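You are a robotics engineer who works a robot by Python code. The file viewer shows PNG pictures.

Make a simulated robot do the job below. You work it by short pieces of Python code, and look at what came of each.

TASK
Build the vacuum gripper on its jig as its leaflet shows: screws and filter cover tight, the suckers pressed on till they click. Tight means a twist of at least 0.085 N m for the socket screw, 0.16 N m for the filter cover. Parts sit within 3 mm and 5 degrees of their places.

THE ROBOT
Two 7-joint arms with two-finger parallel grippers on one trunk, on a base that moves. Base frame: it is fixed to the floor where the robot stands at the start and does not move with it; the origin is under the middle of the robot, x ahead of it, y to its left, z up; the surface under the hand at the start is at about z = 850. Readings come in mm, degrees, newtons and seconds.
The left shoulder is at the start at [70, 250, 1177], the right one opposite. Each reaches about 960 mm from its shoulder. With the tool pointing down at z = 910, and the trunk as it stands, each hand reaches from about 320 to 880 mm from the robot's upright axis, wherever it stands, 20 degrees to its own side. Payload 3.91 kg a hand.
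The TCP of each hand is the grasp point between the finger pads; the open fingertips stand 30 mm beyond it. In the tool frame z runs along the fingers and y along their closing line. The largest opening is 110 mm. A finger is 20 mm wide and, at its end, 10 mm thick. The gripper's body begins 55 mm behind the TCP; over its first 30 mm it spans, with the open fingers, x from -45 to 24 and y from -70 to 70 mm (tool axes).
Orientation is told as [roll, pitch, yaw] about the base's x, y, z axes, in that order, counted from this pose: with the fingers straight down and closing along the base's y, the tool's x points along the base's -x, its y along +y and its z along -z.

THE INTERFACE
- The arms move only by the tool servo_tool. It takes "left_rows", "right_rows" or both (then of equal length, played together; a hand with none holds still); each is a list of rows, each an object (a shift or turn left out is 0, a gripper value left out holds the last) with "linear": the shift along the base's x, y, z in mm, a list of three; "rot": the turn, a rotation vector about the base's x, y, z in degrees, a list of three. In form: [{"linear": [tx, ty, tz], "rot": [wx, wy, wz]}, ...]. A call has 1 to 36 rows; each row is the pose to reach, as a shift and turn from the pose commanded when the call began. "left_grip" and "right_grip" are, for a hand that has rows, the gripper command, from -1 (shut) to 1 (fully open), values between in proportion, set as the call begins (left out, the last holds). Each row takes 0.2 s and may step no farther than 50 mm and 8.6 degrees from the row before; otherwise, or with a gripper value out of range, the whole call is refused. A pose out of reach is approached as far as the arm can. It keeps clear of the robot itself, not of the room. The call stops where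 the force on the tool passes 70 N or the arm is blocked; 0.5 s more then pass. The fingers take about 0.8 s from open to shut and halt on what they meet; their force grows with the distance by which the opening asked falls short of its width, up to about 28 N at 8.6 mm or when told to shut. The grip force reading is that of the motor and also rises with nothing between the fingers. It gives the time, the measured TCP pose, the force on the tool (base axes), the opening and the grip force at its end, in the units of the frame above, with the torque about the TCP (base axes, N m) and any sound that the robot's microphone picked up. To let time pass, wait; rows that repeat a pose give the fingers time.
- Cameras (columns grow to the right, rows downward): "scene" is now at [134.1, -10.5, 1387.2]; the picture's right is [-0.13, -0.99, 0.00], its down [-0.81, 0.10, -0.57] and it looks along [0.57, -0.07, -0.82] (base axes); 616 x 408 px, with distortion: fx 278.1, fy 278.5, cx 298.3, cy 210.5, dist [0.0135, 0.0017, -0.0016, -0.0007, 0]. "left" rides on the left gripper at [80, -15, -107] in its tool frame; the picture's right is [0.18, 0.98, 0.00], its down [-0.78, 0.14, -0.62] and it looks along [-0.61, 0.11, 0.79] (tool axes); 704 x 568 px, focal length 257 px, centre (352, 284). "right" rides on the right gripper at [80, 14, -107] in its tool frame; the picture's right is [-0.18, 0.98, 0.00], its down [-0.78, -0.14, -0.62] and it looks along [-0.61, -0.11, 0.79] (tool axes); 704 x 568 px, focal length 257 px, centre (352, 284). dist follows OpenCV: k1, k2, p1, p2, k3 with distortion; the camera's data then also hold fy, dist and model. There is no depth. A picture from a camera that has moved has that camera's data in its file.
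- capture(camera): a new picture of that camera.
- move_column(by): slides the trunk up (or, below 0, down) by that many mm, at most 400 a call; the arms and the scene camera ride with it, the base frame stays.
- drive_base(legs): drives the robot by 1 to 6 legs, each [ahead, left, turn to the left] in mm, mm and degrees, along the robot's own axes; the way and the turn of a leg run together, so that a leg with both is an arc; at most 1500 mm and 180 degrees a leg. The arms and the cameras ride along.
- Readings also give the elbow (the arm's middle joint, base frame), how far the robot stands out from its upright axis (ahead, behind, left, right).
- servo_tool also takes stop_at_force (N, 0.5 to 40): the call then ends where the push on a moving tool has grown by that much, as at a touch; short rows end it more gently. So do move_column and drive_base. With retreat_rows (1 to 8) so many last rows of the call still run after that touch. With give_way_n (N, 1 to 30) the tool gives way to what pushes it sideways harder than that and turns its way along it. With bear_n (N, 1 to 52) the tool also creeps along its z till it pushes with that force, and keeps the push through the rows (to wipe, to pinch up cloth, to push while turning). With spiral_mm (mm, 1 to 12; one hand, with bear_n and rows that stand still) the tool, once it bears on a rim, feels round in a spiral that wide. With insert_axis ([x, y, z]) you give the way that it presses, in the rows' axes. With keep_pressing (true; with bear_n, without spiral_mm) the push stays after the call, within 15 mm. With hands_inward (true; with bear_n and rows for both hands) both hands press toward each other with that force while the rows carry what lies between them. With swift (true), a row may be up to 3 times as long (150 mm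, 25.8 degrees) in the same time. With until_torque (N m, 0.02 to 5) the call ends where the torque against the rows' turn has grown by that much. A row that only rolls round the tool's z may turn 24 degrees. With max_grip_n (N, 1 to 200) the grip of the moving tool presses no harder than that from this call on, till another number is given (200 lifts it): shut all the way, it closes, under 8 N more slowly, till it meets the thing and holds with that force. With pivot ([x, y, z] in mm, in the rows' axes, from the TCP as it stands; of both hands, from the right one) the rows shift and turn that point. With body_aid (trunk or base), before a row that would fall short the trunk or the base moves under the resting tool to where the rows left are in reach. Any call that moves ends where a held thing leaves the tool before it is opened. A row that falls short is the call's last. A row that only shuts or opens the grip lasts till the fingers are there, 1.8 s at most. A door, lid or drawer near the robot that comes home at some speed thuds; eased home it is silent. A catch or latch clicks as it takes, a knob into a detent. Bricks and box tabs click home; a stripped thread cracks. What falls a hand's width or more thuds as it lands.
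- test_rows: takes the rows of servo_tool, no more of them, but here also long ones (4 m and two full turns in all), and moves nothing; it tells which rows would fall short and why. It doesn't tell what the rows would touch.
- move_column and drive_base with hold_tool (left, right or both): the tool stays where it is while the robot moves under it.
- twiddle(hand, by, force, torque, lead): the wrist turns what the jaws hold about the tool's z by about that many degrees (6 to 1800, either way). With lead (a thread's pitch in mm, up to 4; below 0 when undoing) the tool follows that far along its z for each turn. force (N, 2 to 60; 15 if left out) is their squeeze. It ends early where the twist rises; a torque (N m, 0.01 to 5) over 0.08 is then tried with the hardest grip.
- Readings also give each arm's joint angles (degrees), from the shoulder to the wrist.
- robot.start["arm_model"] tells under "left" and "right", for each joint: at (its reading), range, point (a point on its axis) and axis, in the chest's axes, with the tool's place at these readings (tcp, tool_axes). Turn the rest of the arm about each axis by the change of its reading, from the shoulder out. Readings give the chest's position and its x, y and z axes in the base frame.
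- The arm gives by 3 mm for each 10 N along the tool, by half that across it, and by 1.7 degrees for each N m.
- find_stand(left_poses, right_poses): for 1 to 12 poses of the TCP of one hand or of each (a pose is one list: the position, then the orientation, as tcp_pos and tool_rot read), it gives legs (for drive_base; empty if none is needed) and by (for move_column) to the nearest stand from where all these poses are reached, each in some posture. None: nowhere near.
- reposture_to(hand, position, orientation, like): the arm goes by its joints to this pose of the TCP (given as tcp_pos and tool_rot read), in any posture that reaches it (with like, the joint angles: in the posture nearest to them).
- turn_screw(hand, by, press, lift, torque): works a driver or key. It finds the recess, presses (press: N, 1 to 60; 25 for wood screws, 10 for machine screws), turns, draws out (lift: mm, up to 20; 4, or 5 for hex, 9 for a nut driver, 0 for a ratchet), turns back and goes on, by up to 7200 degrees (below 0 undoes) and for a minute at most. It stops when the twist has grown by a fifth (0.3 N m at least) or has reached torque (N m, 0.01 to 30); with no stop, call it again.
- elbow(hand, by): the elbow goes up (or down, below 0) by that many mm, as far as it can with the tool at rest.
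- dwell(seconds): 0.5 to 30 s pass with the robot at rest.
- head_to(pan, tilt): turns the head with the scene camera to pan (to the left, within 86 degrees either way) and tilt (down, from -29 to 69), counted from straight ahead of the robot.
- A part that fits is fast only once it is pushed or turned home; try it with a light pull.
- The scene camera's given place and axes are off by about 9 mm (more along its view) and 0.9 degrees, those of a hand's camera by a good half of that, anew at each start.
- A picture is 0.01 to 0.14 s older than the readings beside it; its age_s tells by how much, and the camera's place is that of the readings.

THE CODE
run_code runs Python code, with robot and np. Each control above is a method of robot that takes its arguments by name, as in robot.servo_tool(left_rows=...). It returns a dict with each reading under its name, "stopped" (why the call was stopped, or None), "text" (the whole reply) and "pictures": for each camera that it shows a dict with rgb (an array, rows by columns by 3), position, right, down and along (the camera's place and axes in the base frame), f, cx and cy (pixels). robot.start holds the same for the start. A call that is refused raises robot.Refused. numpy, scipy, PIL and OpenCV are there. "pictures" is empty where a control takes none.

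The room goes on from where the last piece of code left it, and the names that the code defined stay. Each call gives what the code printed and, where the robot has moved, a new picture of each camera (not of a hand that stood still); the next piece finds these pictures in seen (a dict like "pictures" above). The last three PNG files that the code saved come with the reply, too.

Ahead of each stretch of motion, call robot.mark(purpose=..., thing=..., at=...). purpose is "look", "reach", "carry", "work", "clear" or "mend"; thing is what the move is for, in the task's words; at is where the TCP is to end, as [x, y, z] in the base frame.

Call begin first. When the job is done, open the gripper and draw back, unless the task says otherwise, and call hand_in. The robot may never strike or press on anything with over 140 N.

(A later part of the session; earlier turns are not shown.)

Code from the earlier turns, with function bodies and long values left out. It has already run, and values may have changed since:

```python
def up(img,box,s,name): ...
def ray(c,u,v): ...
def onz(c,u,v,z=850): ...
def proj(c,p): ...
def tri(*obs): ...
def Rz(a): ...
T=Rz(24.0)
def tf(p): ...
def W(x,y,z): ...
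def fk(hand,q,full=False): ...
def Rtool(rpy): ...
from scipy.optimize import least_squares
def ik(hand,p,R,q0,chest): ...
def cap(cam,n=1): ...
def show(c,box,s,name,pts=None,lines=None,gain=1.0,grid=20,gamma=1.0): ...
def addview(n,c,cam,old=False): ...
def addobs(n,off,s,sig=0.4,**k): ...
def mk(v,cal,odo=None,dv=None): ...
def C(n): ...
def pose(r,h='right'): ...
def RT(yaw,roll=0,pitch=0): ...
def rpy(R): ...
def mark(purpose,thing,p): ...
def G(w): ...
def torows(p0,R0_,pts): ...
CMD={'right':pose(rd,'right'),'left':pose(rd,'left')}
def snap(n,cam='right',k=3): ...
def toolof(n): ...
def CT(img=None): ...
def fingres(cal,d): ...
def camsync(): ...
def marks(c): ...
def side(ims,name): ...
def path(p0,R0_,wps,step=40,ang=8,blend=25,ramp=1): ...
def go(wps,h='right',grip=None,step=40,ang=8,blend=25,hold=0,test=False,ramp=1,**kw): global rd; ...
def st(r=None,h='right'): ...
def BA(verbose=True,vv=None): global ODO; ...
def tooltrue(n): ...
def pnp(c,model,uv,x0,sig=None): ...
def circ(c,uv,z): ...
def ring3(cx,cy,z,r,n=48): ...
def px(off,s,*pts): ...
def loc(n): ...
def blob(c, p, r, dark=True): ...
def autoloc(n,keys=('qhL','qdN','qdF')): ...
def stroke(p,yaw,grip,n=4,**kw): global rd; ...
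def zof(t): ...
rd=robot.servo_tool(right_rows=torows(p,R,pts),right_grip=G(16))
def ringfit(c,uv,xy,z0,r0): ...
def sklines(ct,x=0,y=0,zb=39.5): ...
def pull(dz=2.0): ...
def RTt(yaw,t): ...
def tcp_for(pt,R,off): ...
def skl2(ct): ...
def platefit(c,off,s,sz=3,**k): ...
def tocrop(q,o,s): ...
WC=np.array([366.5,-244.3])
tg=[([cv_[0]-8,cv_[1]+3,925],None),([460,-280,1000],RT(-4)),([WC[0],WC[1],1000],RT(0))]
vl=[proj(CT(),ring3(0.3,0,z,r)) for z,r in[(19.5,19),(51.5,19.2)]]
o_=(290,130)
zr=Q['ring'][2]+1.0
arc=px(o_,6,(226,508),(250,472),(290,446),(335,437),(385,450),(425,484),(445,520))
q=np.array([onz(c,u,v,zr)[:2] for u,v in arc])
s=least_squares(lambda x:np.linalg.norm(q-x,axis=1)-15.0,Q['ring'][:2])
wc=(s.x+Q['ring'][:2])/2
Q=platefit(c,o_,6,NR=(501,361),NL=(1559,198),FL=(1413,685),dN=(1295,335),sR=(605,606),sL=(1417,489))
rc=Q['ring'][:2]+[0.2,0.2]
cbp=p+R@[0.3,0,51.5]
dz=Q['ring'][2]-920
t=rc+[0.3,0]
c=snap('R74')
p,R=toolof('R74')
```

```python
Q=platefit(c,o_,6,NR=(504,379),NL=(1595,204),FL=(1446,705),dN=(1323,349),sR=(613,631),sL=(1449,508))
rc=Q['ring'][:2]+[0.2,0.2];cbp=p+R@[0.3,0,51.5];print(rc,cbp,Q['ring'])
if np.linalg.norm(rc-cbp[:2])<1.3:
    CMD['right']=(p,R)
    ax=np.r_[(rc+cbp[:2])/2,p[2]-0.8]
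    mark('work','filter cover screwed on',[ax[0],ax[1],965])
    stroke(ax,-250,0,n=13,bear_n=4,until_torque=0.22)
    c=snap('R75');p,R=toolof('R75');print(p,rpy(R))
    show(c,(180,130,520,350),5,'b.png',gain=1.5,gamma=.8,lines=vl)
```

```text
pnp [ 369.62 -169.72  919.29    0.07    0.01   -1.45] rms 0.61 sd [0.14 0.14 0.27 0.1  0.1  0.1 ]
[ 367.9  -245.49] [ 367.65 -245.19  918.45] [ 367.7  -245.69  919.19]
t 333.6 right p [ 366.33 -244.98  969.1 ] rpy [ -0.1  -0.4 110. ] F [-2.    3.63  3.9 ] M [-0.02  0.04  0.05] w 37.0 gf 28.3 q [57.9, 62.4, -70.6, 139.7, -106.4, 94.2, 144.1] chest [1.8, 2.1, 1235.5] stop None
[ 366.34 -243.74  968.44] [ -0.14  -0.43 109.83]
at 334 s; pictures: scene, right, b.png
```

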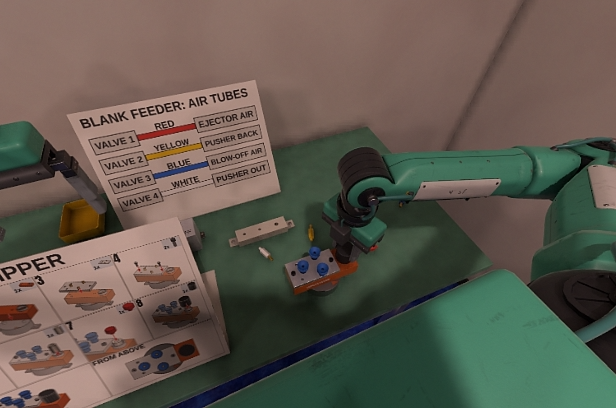

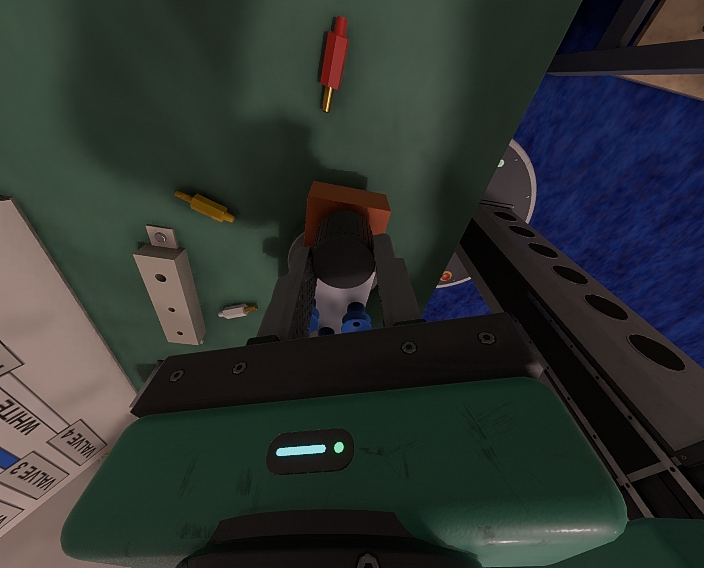

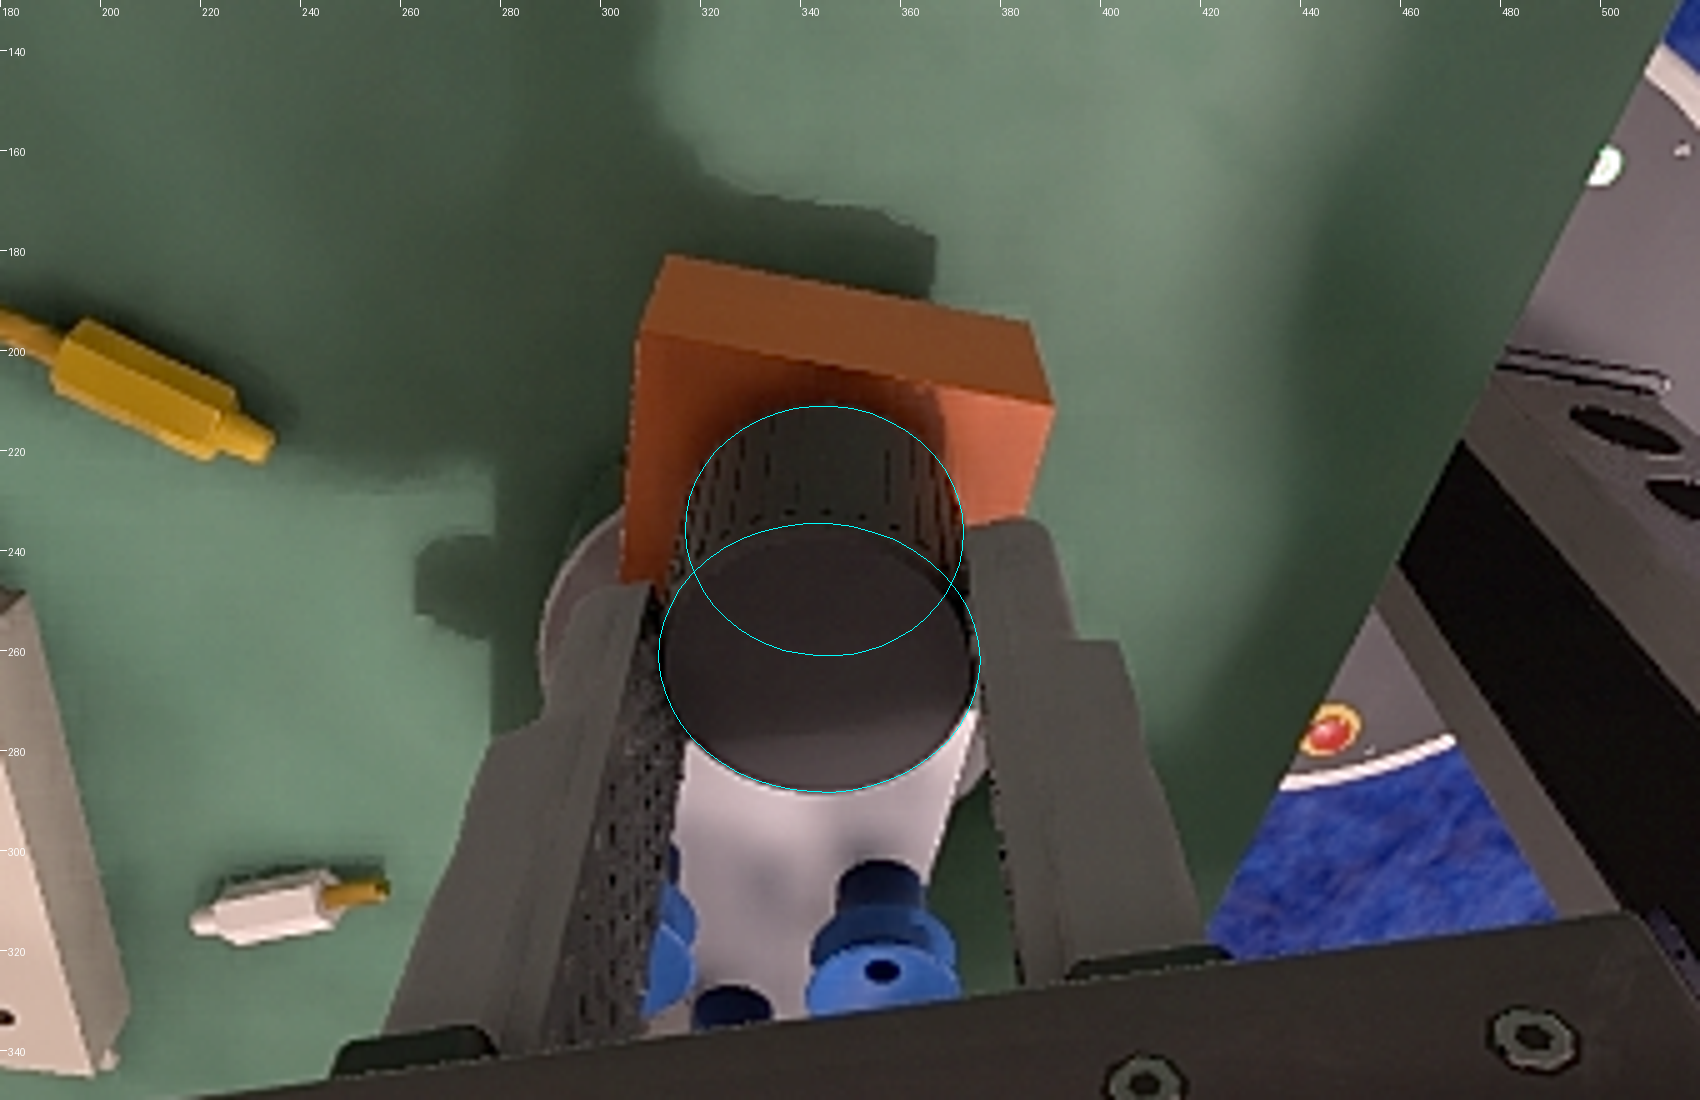

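```python
def roll(y0,y1,grip,n,shift=(0,0,0),**kw):
    global rd
    p0=CMD['right'][0];R0_=RT(y0);p=p0+np.array(shift,float)
    pts=[(p,RT(y0))]+[(p,RT(y0+(y1-y0)*(i+1)/n)) for i in range(n)]
    rd=robot.servo_tool(right_rows=torows(p0,R0_,pts),right_grip=G(grip),**kw)
    CMD['right']=(p,RT(y1) if rd['stopped'] is None else RT(rpy(pose(rd)[1])[2]))
    st();print('   cam',camsync()[0]);return rd
ims=[]
for i in range(2):
    roll(-250,0,48,11,shift=(-0.15,0.3,0) if i==0 else (0,0,0))
    ims.append(show(CT(snap('R76%d'%i)),(295,180,395,300),7,None,gain=2,gamma=.7,lines=vl))
    if rd['stopped'] or np.linalg.norm(rd['right_ft_force'])>5: break
    roll(0,-250,0,13,bear_n=3,until_torque=0.22)
    if rd['stopped'] or np.linalg.norm(rd['right_ft_force'])>12: break
side(ims,'a.png')
```

```text
t 337.5 right p [ 366.94 -245.58  967.3 ] rpy [ 0.1 -0.2  0.4] F [0.26 0.1  1.2 ] M [-0.02  0.03  0.01] w 48.0 gf 0.2 q [71.4, 63.6, -85.9, 140.1, -105.3, 88.1, -104.1] chest [4.2, 1.0, 1235.5] stop None
   cam [ 366.06 -244.77  968.01]
t 341.4 right p [ 366.05 -244.86  964.5 ] rpy [  0.2  -0.2 110. ] F [0.82 0.62 1.3 ] M [ 0.02 -0.04  0.02] w 37.0 gf 27.8 q [51.6, 61.1, -63.8, 139.7, -107.8, 97.7, 143.0] chest [3.9, 1.0, 1235.6] stop None
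   cam [ 367.   -244.32  965.81]
t 344.5 right p [ 366.41 -246.77  965.9 ] rpy [ 0.2 -0.1  0.4] F [0.11 0.5  0.2 ] M [0.06 0.01 0.  ] w 47.7 gf 0.0 q [66.3, 63.3, -80.7, 139.8, -106.2, 90.1, -104.9] chest [4.2, 1.0, 1236.0] stop None
   cam [ 366.9  -245.02  965.59]
t 348.6 right p [ 364.62 -244.88  963.9 ] rpy [  0.1  -0.5 109.8] F [0.62 2.13 1.9 ] M [-0.04 -0.04  0.05] w 36.9 gf 28.0 q [45.8, 59.6, -57.9, 139.5, -109.2, 100.3, 142.1] chest [4.9, 1.1, 1236.8] stop None
   cam [ 366.29 -243.71  965.2 ]
at 349 s; pictures: scene, right, a.png
```

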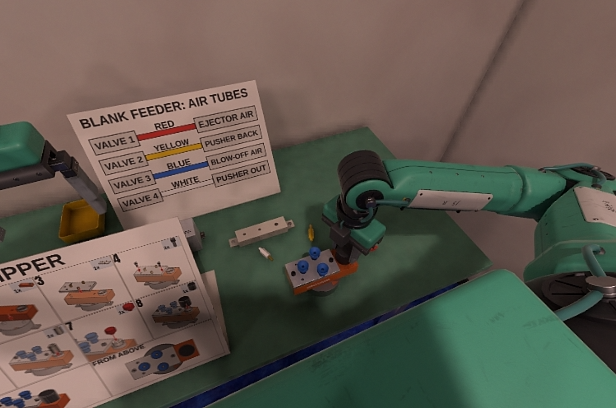

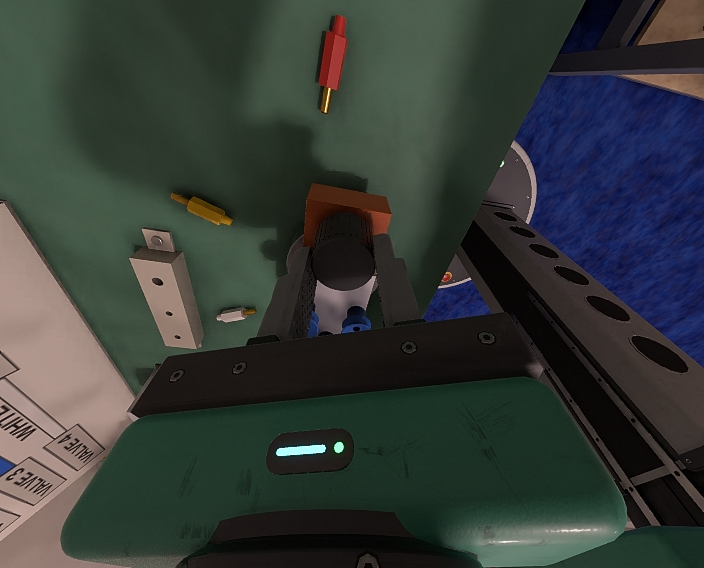

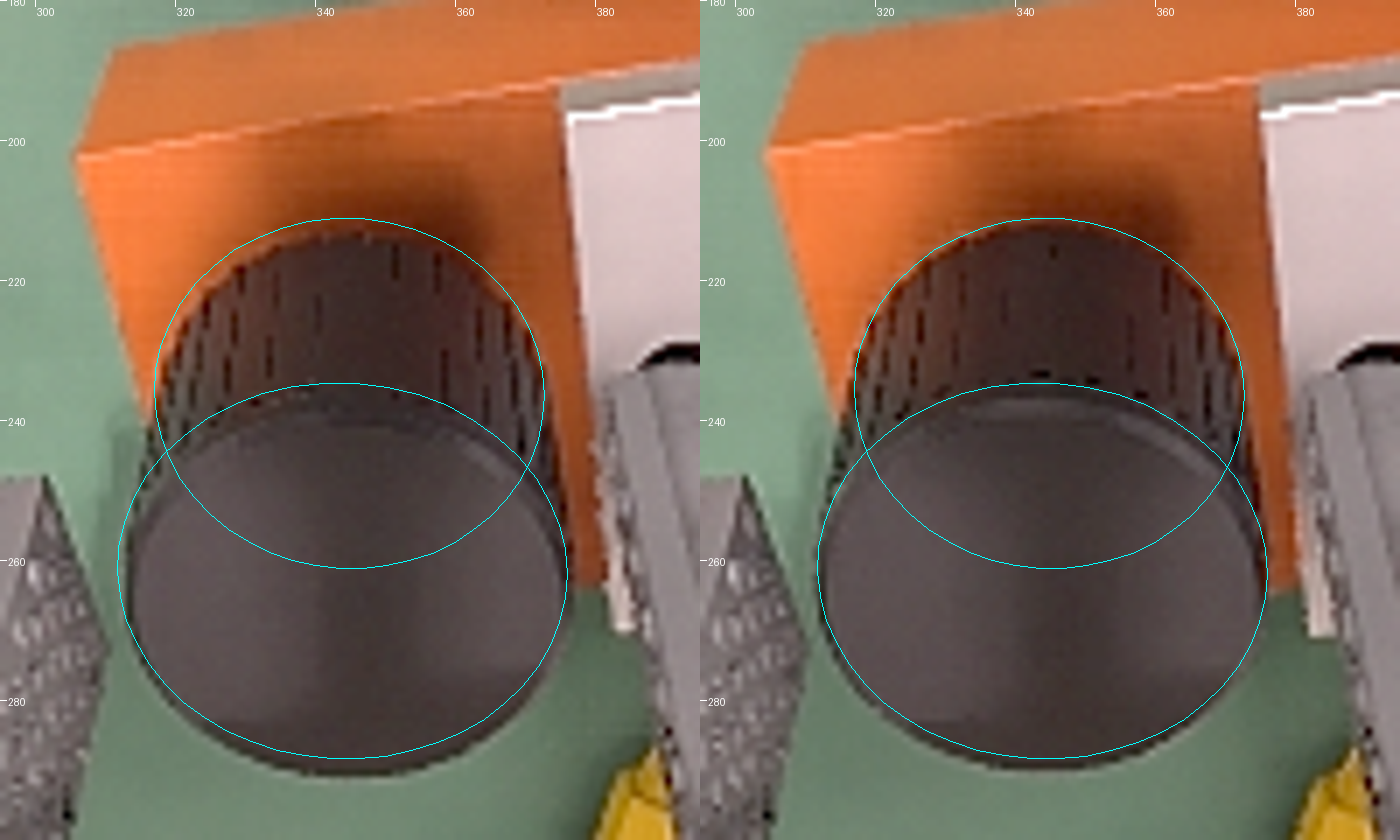

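```python
ims=[]
for i in range(3):
    roll(-250,0,48,11,shift=(0.1,0.1,0.4))
    ims.append(show(CT(snap('R77%d'%i)),(295,180,395,300),5,None,gain=2,gamma=.7,lines=vl))
    if rd['stopped'] or np.linalg.norm(rd['right_ft_force'])>5: break
    roll(0,-250,0,15,bear_n=3,until_torque=0.2,max_grip_n=20)
    if rd['stopped'] or np.linalg.norm(rd['right_ft_force'])>12 or rd['right_ft_torque'][2]>0.12: break
side(ims,'a.png');print('elbow',T.T@np.array(rd['right_elbow']))
```

```text
t 351.5 right p [ 364.6  -245.41  963.8 ] rpy [ 0.  -0.1  0.4] F [ 0.06 -0.36 -0.5 ] M [-0.03 -0.03  0.  ] w 48.1 gf 0.0 q [62.7, 62.8, -76.9, 139.8, -106.9, 91.9, -105.3] chest [3.6, 0.8, 1234.9] stop None
   cam [ 365.29 -242.93  963.6 ]
t 355.9 right p [ 366.08 -245.53  961.9 ] rpy [  0.   -0.3 110. ] F [-0.11 -0.5   2.2 ] M [ 0.02 -0.03  0.03] w 37.2 gf 18.7 q [41.8, 58.2, -53.6, 139.5, -110.5, 102.7, 141.0] chest [3.4, 0.8, 1234.9] stop None
   cam [ 366.95 -242.92  962.04]
t 359.1 right p [ 365.94 -245.35  961.5 ] rpy [-0.1 -0.2  0.3] F [ 0.23  0.77 -0.2 ] M [-0.01  0.02  0.02] w 48.1 gf 0.0 q [58.8, 62.4, -73.1, 139.7, -107.9, 93.3, -105.8] chest [3.6, 0.9, 1235.1] stop None
   cam [ 365.83 -243.49  961.54]
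t 362.2 right p [ 367.85 -245.    960.8 ] rpy [ -0.   -0.3 -70.9] F [ 3.02 -0.36 -0.2 ] M [-0.02 -0.05 -0.27] w 36.9 gf 16.8 q [52.9, 61.2, -66.6, 139.6, -109.0, 96.6, -35.4] chest [3.8, 1.2, 1234.9] stop stopped in row 7 (right hand): the torque grew by the amount asked; the commanded pose is now the measured one
   cam [ 367.13 -244.27  960.26]
elbow [ 242.61 -589.   1114.5 ]
at 362 s; pictures: scene, right, a.png
```

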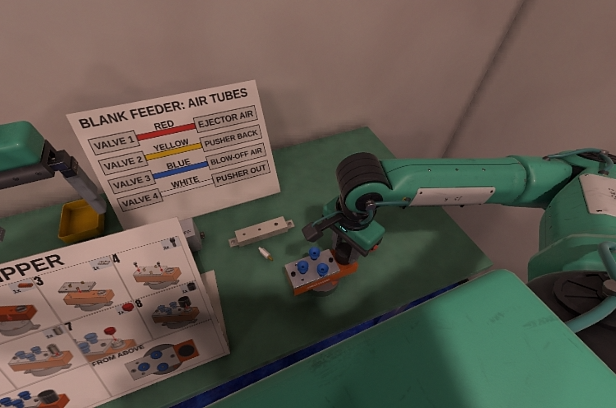

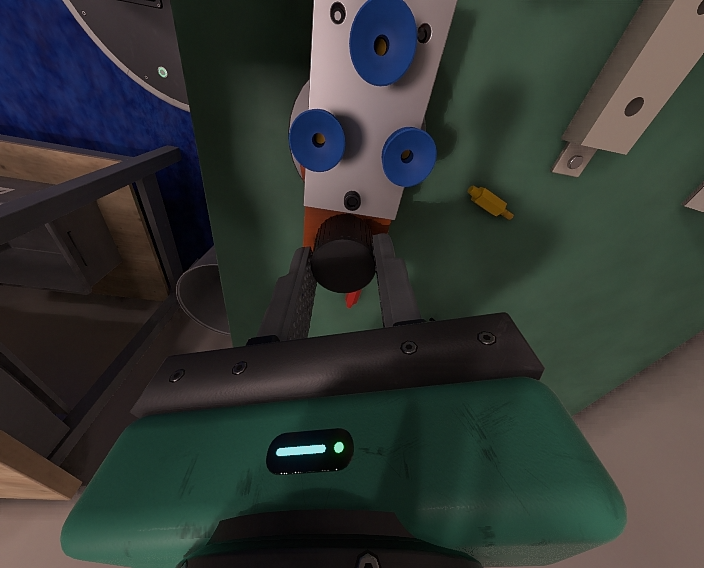

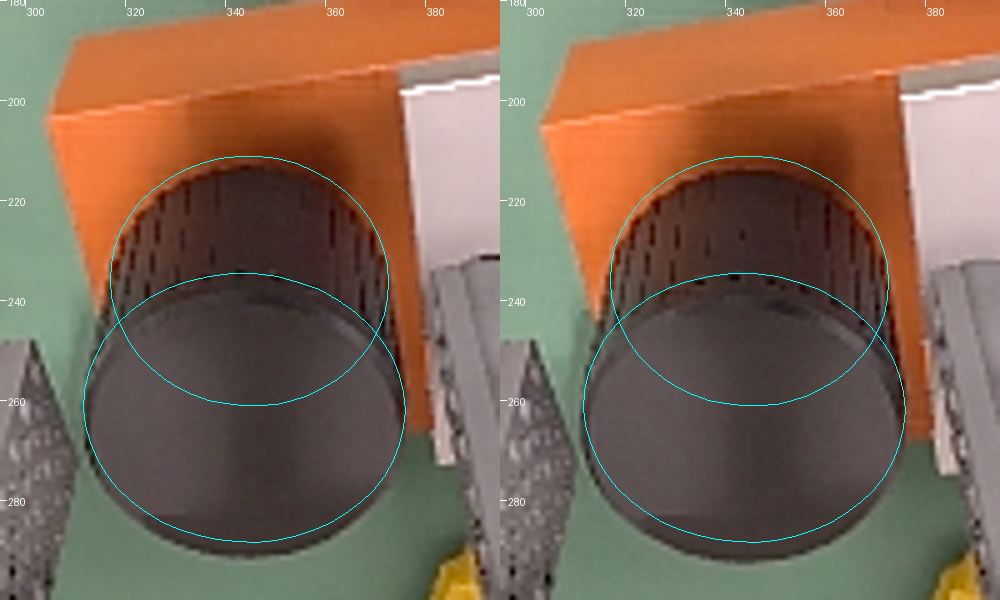

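```python
mark('work','filter cover tightened',[366.8,-244.2,960.5])
p0=CMD['right'][0]
go([(p0+[0.2,0,-0.3],RT(-100))],ang=7,ramp=1)
c=snap('R78');p,R=toolof('R78');print(p,rpy(R))
show(c,(270,110,450,310),6,'b.png',gain=1.5,gamma=.8)
```

```text
t 363.6 right p [ 365.61 -245.86  958.6 ] rpy [ -0.3  -0.3 -99. ] F [-3.29 -0.51  0.  ] M [-0.06 -0.07  0.28] w 37.2 gf 14.6 q [50.5, 60.8, -64.0, 139.3, -109.0, 97.7, -8.1] chest [4.0, 1.5, 1236.1] stop None
[ 365.56 -243.31  960.61] [ -0.3   -0.24 -99.1 ]
at 364 s; pictures: scene, right, b.png
```

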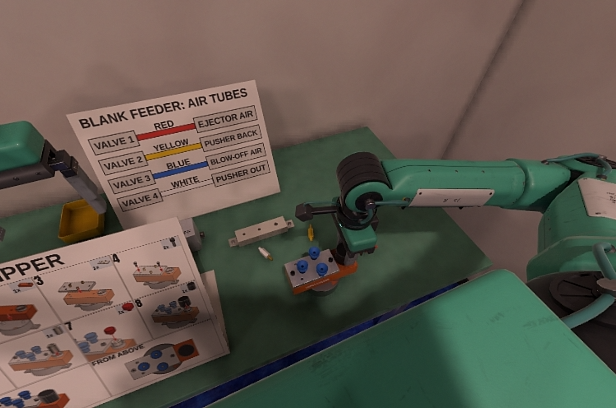

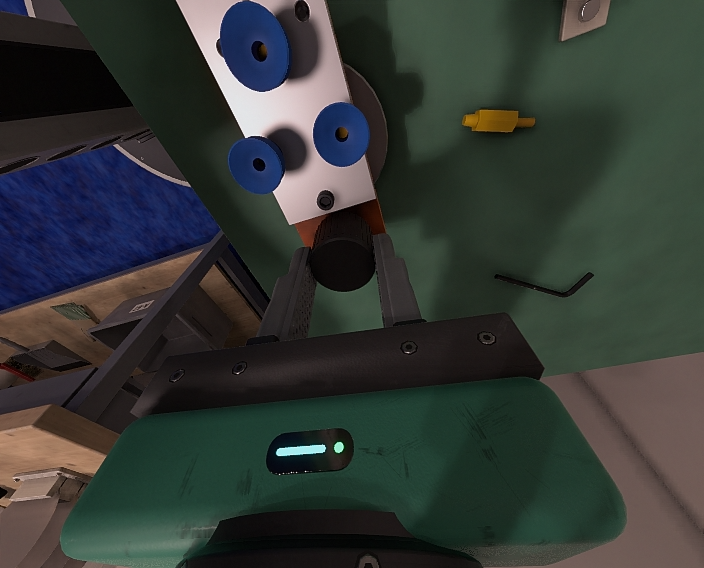

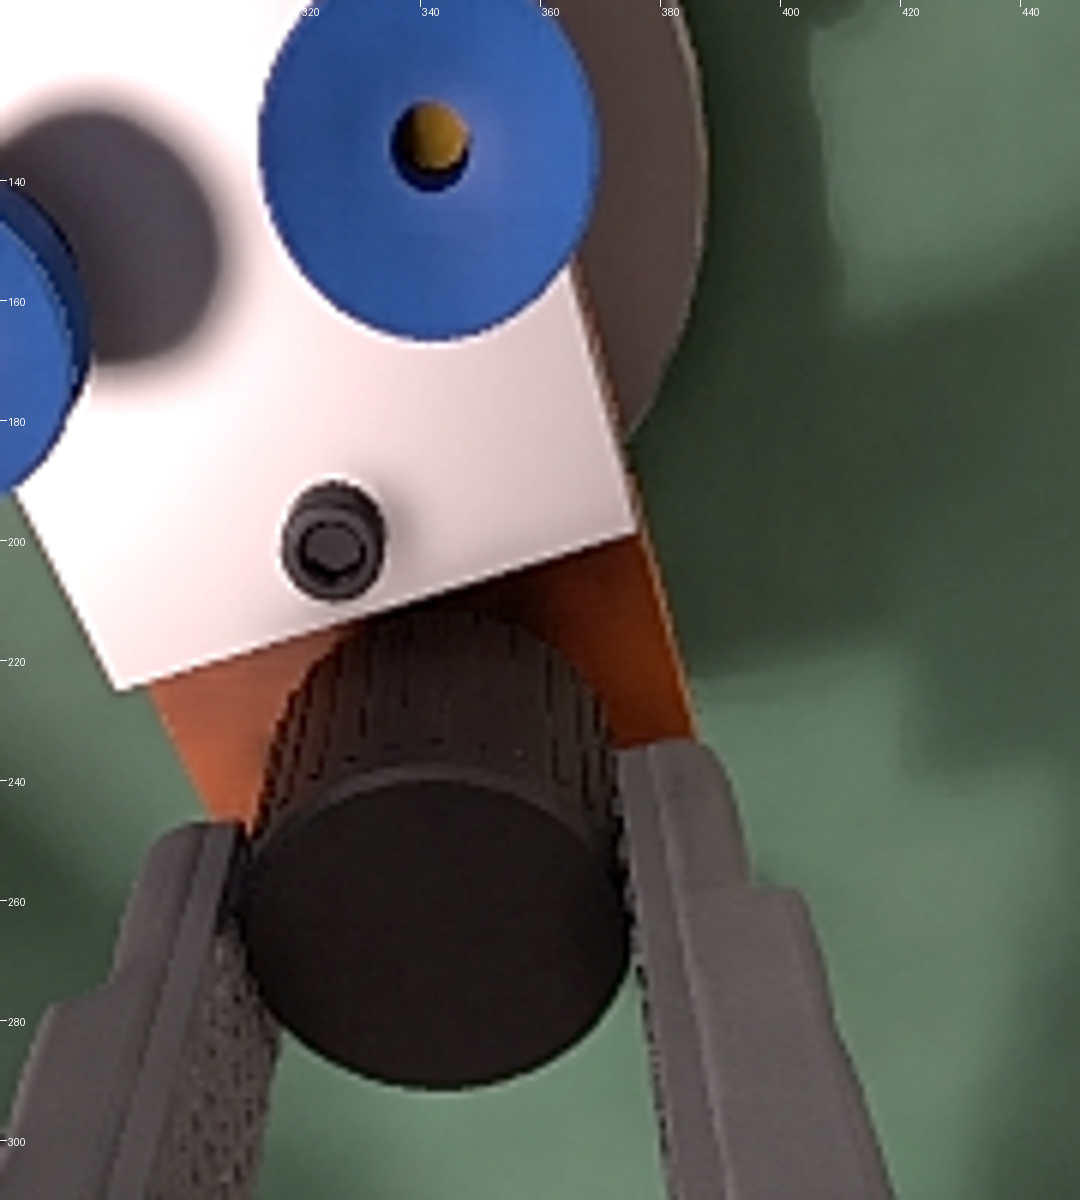

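```python
mark('clear','filter cover',[470,-260,1030])
go([CMD['right']],grip=62,max_grip_n=200)
p0=CMD['right'][0]
go([(p0+[0,0,30],None),([470,-260,1030],RT(-110))],step=34,blend=14,ramp=2,grip=110)
c=snap('R79',k=4);p,R=toolof('R79');print(p,rpy(R))
q=proj(c,[367.5,-191.5,915])
show(c,(q[0]-110,q[1]-100,q[0]+110,q[1]+100),6,'a.png',gain=1.4,gamma=.8);print(int(q[0]-110),int(q[1]-100))
s=snap('S15','scene',4)
show(s,(270,225,380,305),12,'b.png',gain=1.4)
side([show(C('S3'),(60,70,500,370),2,None,gain=1.3),show(s,(60,70,500,370),2,None,gain=1.3)],'c.png')
```

```text
t 364.5 right p [ 367.06 -244.32  958.8 ] rpy [  0.1  -0.4 -99.5] F [ 0.24  0.55 -0.3 ] M [-0.03 -0.03  0.01] w 62.1 gf 0.0 q [50.4, 60.6, -64.1, 139.5, -109.6, 97.8, -7.3] chest [4.4, 2.0, 1236.1] stop None
t 366.2 right p [ 469.2  -261.99 1019.6 ] rpy [  -0.3   -0.2 -109.3] F [ 0.25  0.32 -0.3 ] M [-0.01 -0.01  0.  ] w 110.0 gf 0.0 q [59.9, 55.5, -58.2, 124.2, -100.4, 104.4, -7.9] chest [5.3, 2.0, 1237.0] stop None
[ 468.31 -259.23 1020.36] [  -0.37   -0.26 -109.36]
91 98
at 366 s; pictures: scene, right, a.png, b.png, c.png
```

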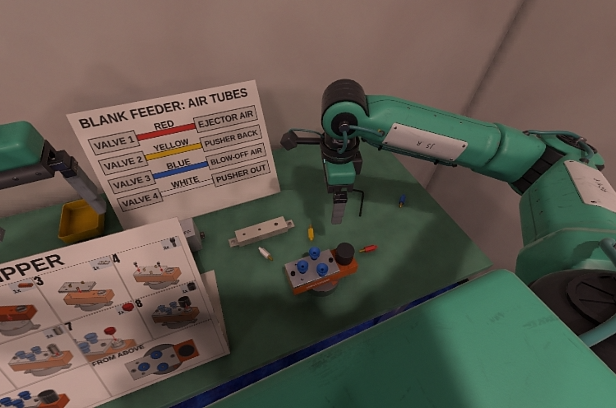

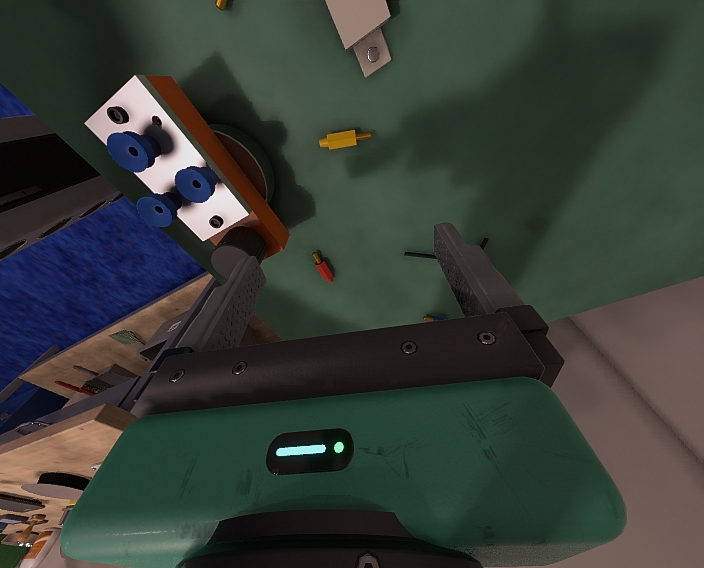

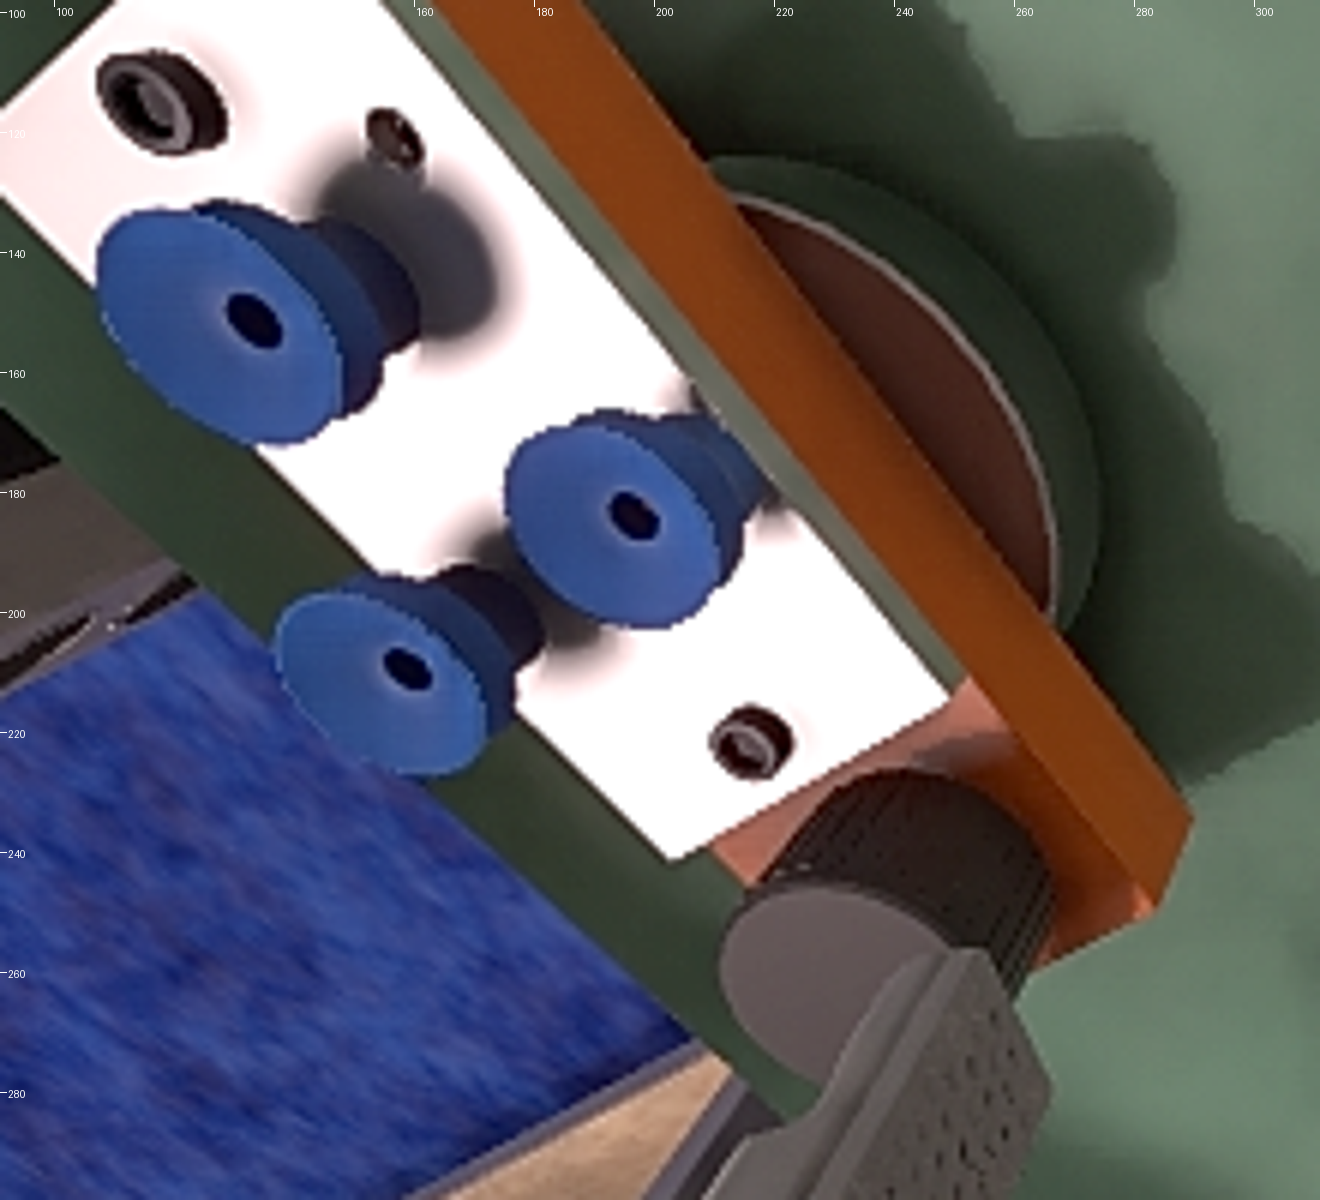

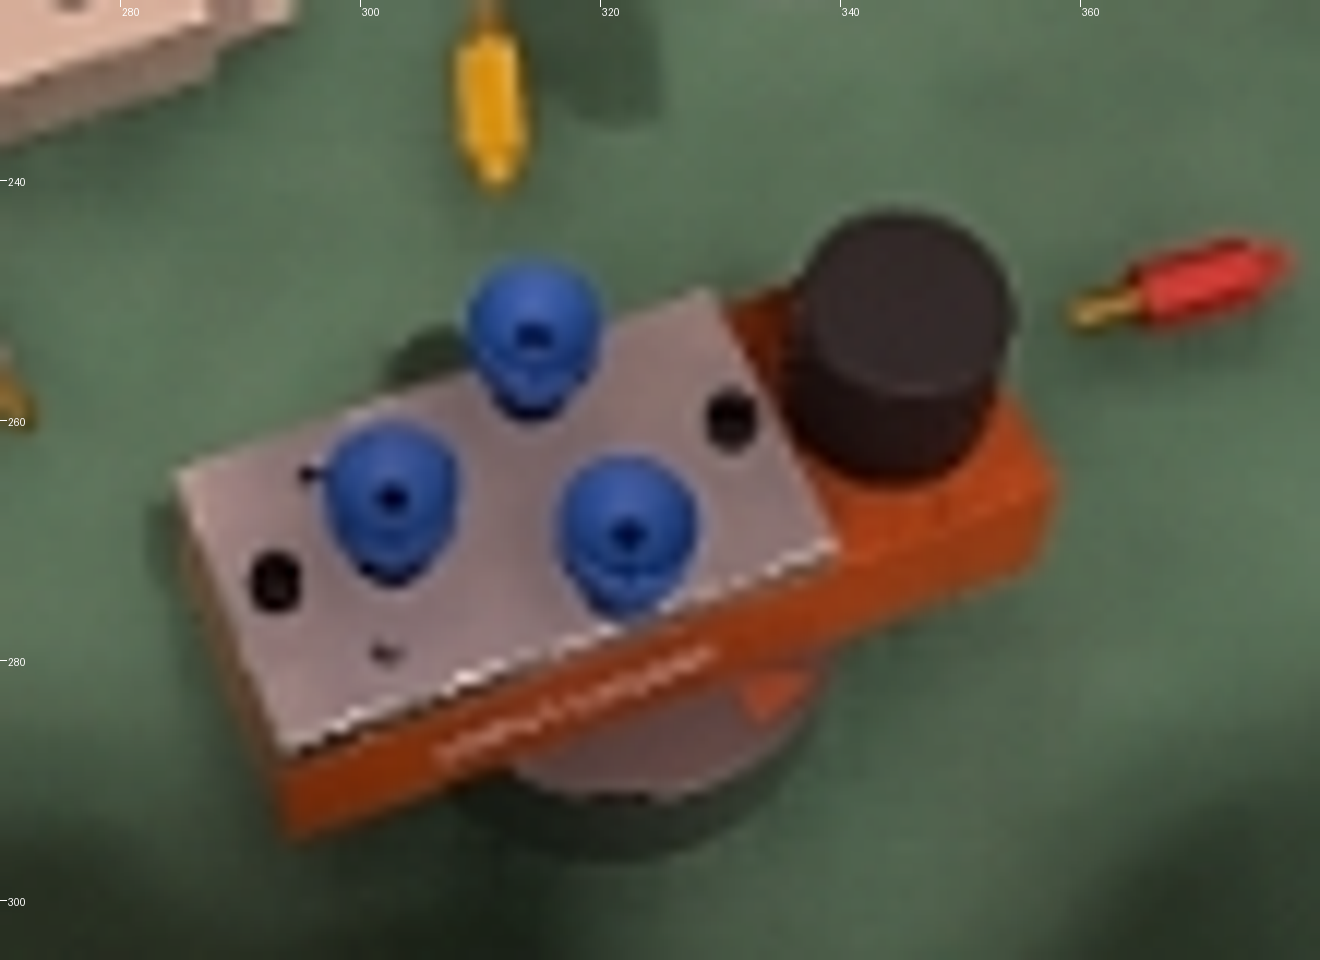

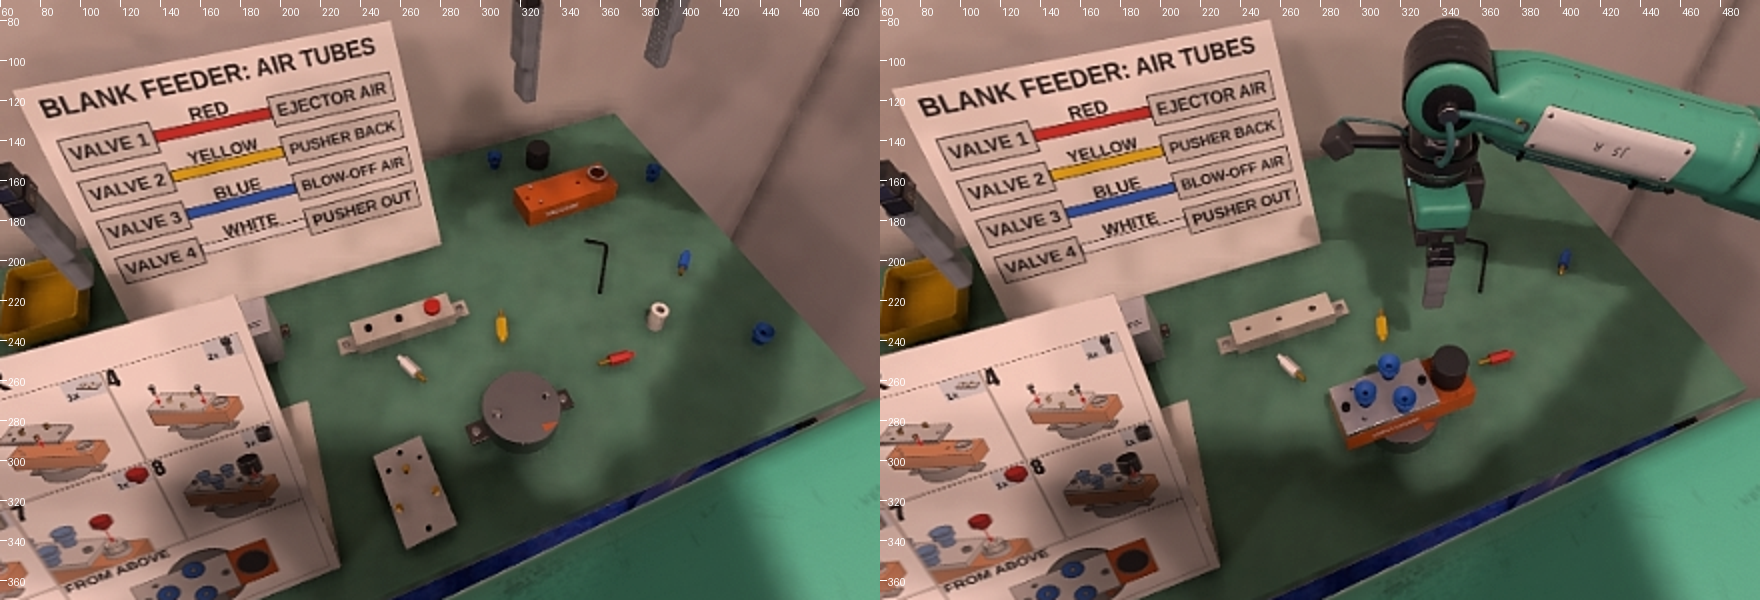

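```python
o_=(91,98)
Q=platefit(c,o_,6,NR=(673,862),FR=(952,699),FL=tocrop((136,75),o_,6),NL=tocrop((84.5,123),o_,6),dF=(395,140),sR=(743,747),sL=(145,106))
print('jig rim',circ(c,px(o_,6,(728,189),(810,215),(890,265),(965,340),(1025,425),(1056,520),(1056,600)),Q['ring'][2]-39.5),'body mid',(Q['NL']+Q['FL'])/2+75*(Q['sR']-Q['sL'])/86.5)
print('cover bottom',ringfit(c,px(o_,6,(850,778),(900,768),(960,783),(1015,825),(1050,885)),Q['ring'][:2],912,19))
print('cover top',ringfit(c,px(o_,6,(722,975),(735,915),(800,884),(870,893),(930,932),(760,1050),(815,1083)),Q['ring'][:2],944,19))
for k,uv in dict(n1=(255,321),nF=(635,517),nN=(408,669)).items():
    o,d=ray(c,*px(o_,6,uv)[0]);tt=(Q[k][:2]-o[:2])@d[:2]/(d[:2]@d[:2]);h=o+tt*d;print(k,'bore height over plate',round(h[2]-Q['ring'][2],1),'off',round(np.linalg.norm(h[:2]-Q[k][:2]),1))
CMD['right']=(p,R)
mark('clear','finished vacuum gripper',[500,-300,1085])
go([([500,-300,1085],None)],step=35)
```

```text
pnp [ 368.31 -168.11  919.1     0.     -0.01   -2.19] rms 0.25 sd [0.23 0.09 0.32 0.09 0.1  0.11]
jig rim (array([ 368.55, -190.78,   44.53]), np.float64(0.21532862347663032)) body mid [ 367.44 -190.89  919.1 ]
cover bottom (array([913.66,  19.95]), np.float64(0.5266916228422386))
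cover top (array([945.53,  18.56]), np.float64(0.517440975890146))
n1 bore height over plate 18.5 off 0.3
nF bore height over plate 18.2 off 0.3
nN bore height over plate 18.5 off 0.5
t 367.4 right p [ 500.39 -302.59 1084.2 ] rpy [  -0.3   -0.3 -109.3] F [ 0.11 -0.49 -0.4 ] M [ 0.03 -0.03  0.02] w 110.0 gf 0.0 q [73.6, 59.7, -63.2, 118.1, -91.4, 105.0, -14.5] chest [4.8, 1.2, 1236.1] stop None
at 367 s; pictures: scene, right
```

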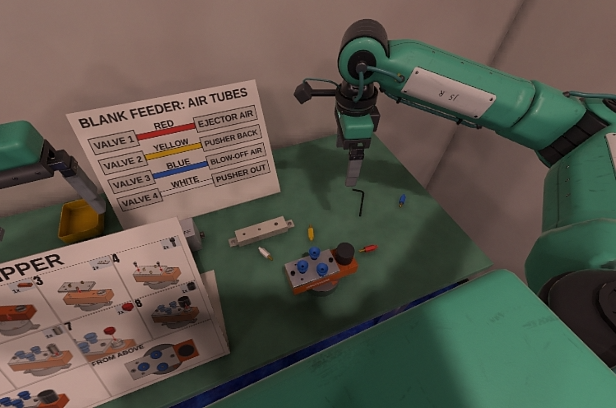

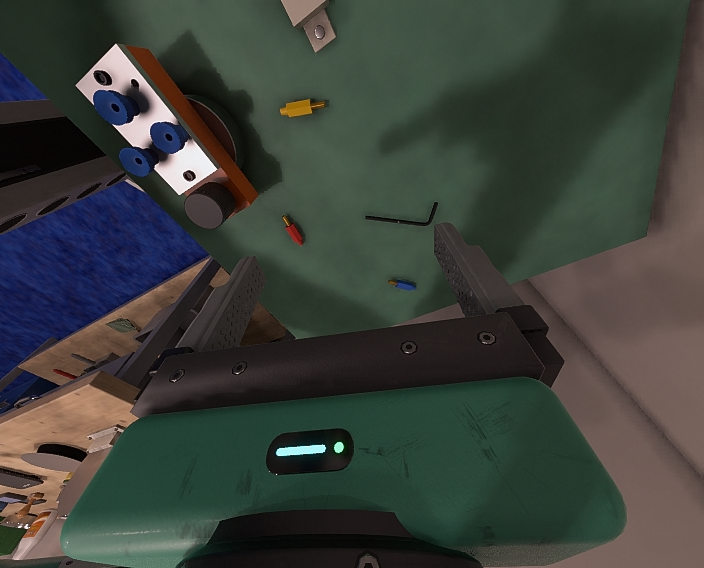

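Request:
hand_in()

```text
Handed in.
```

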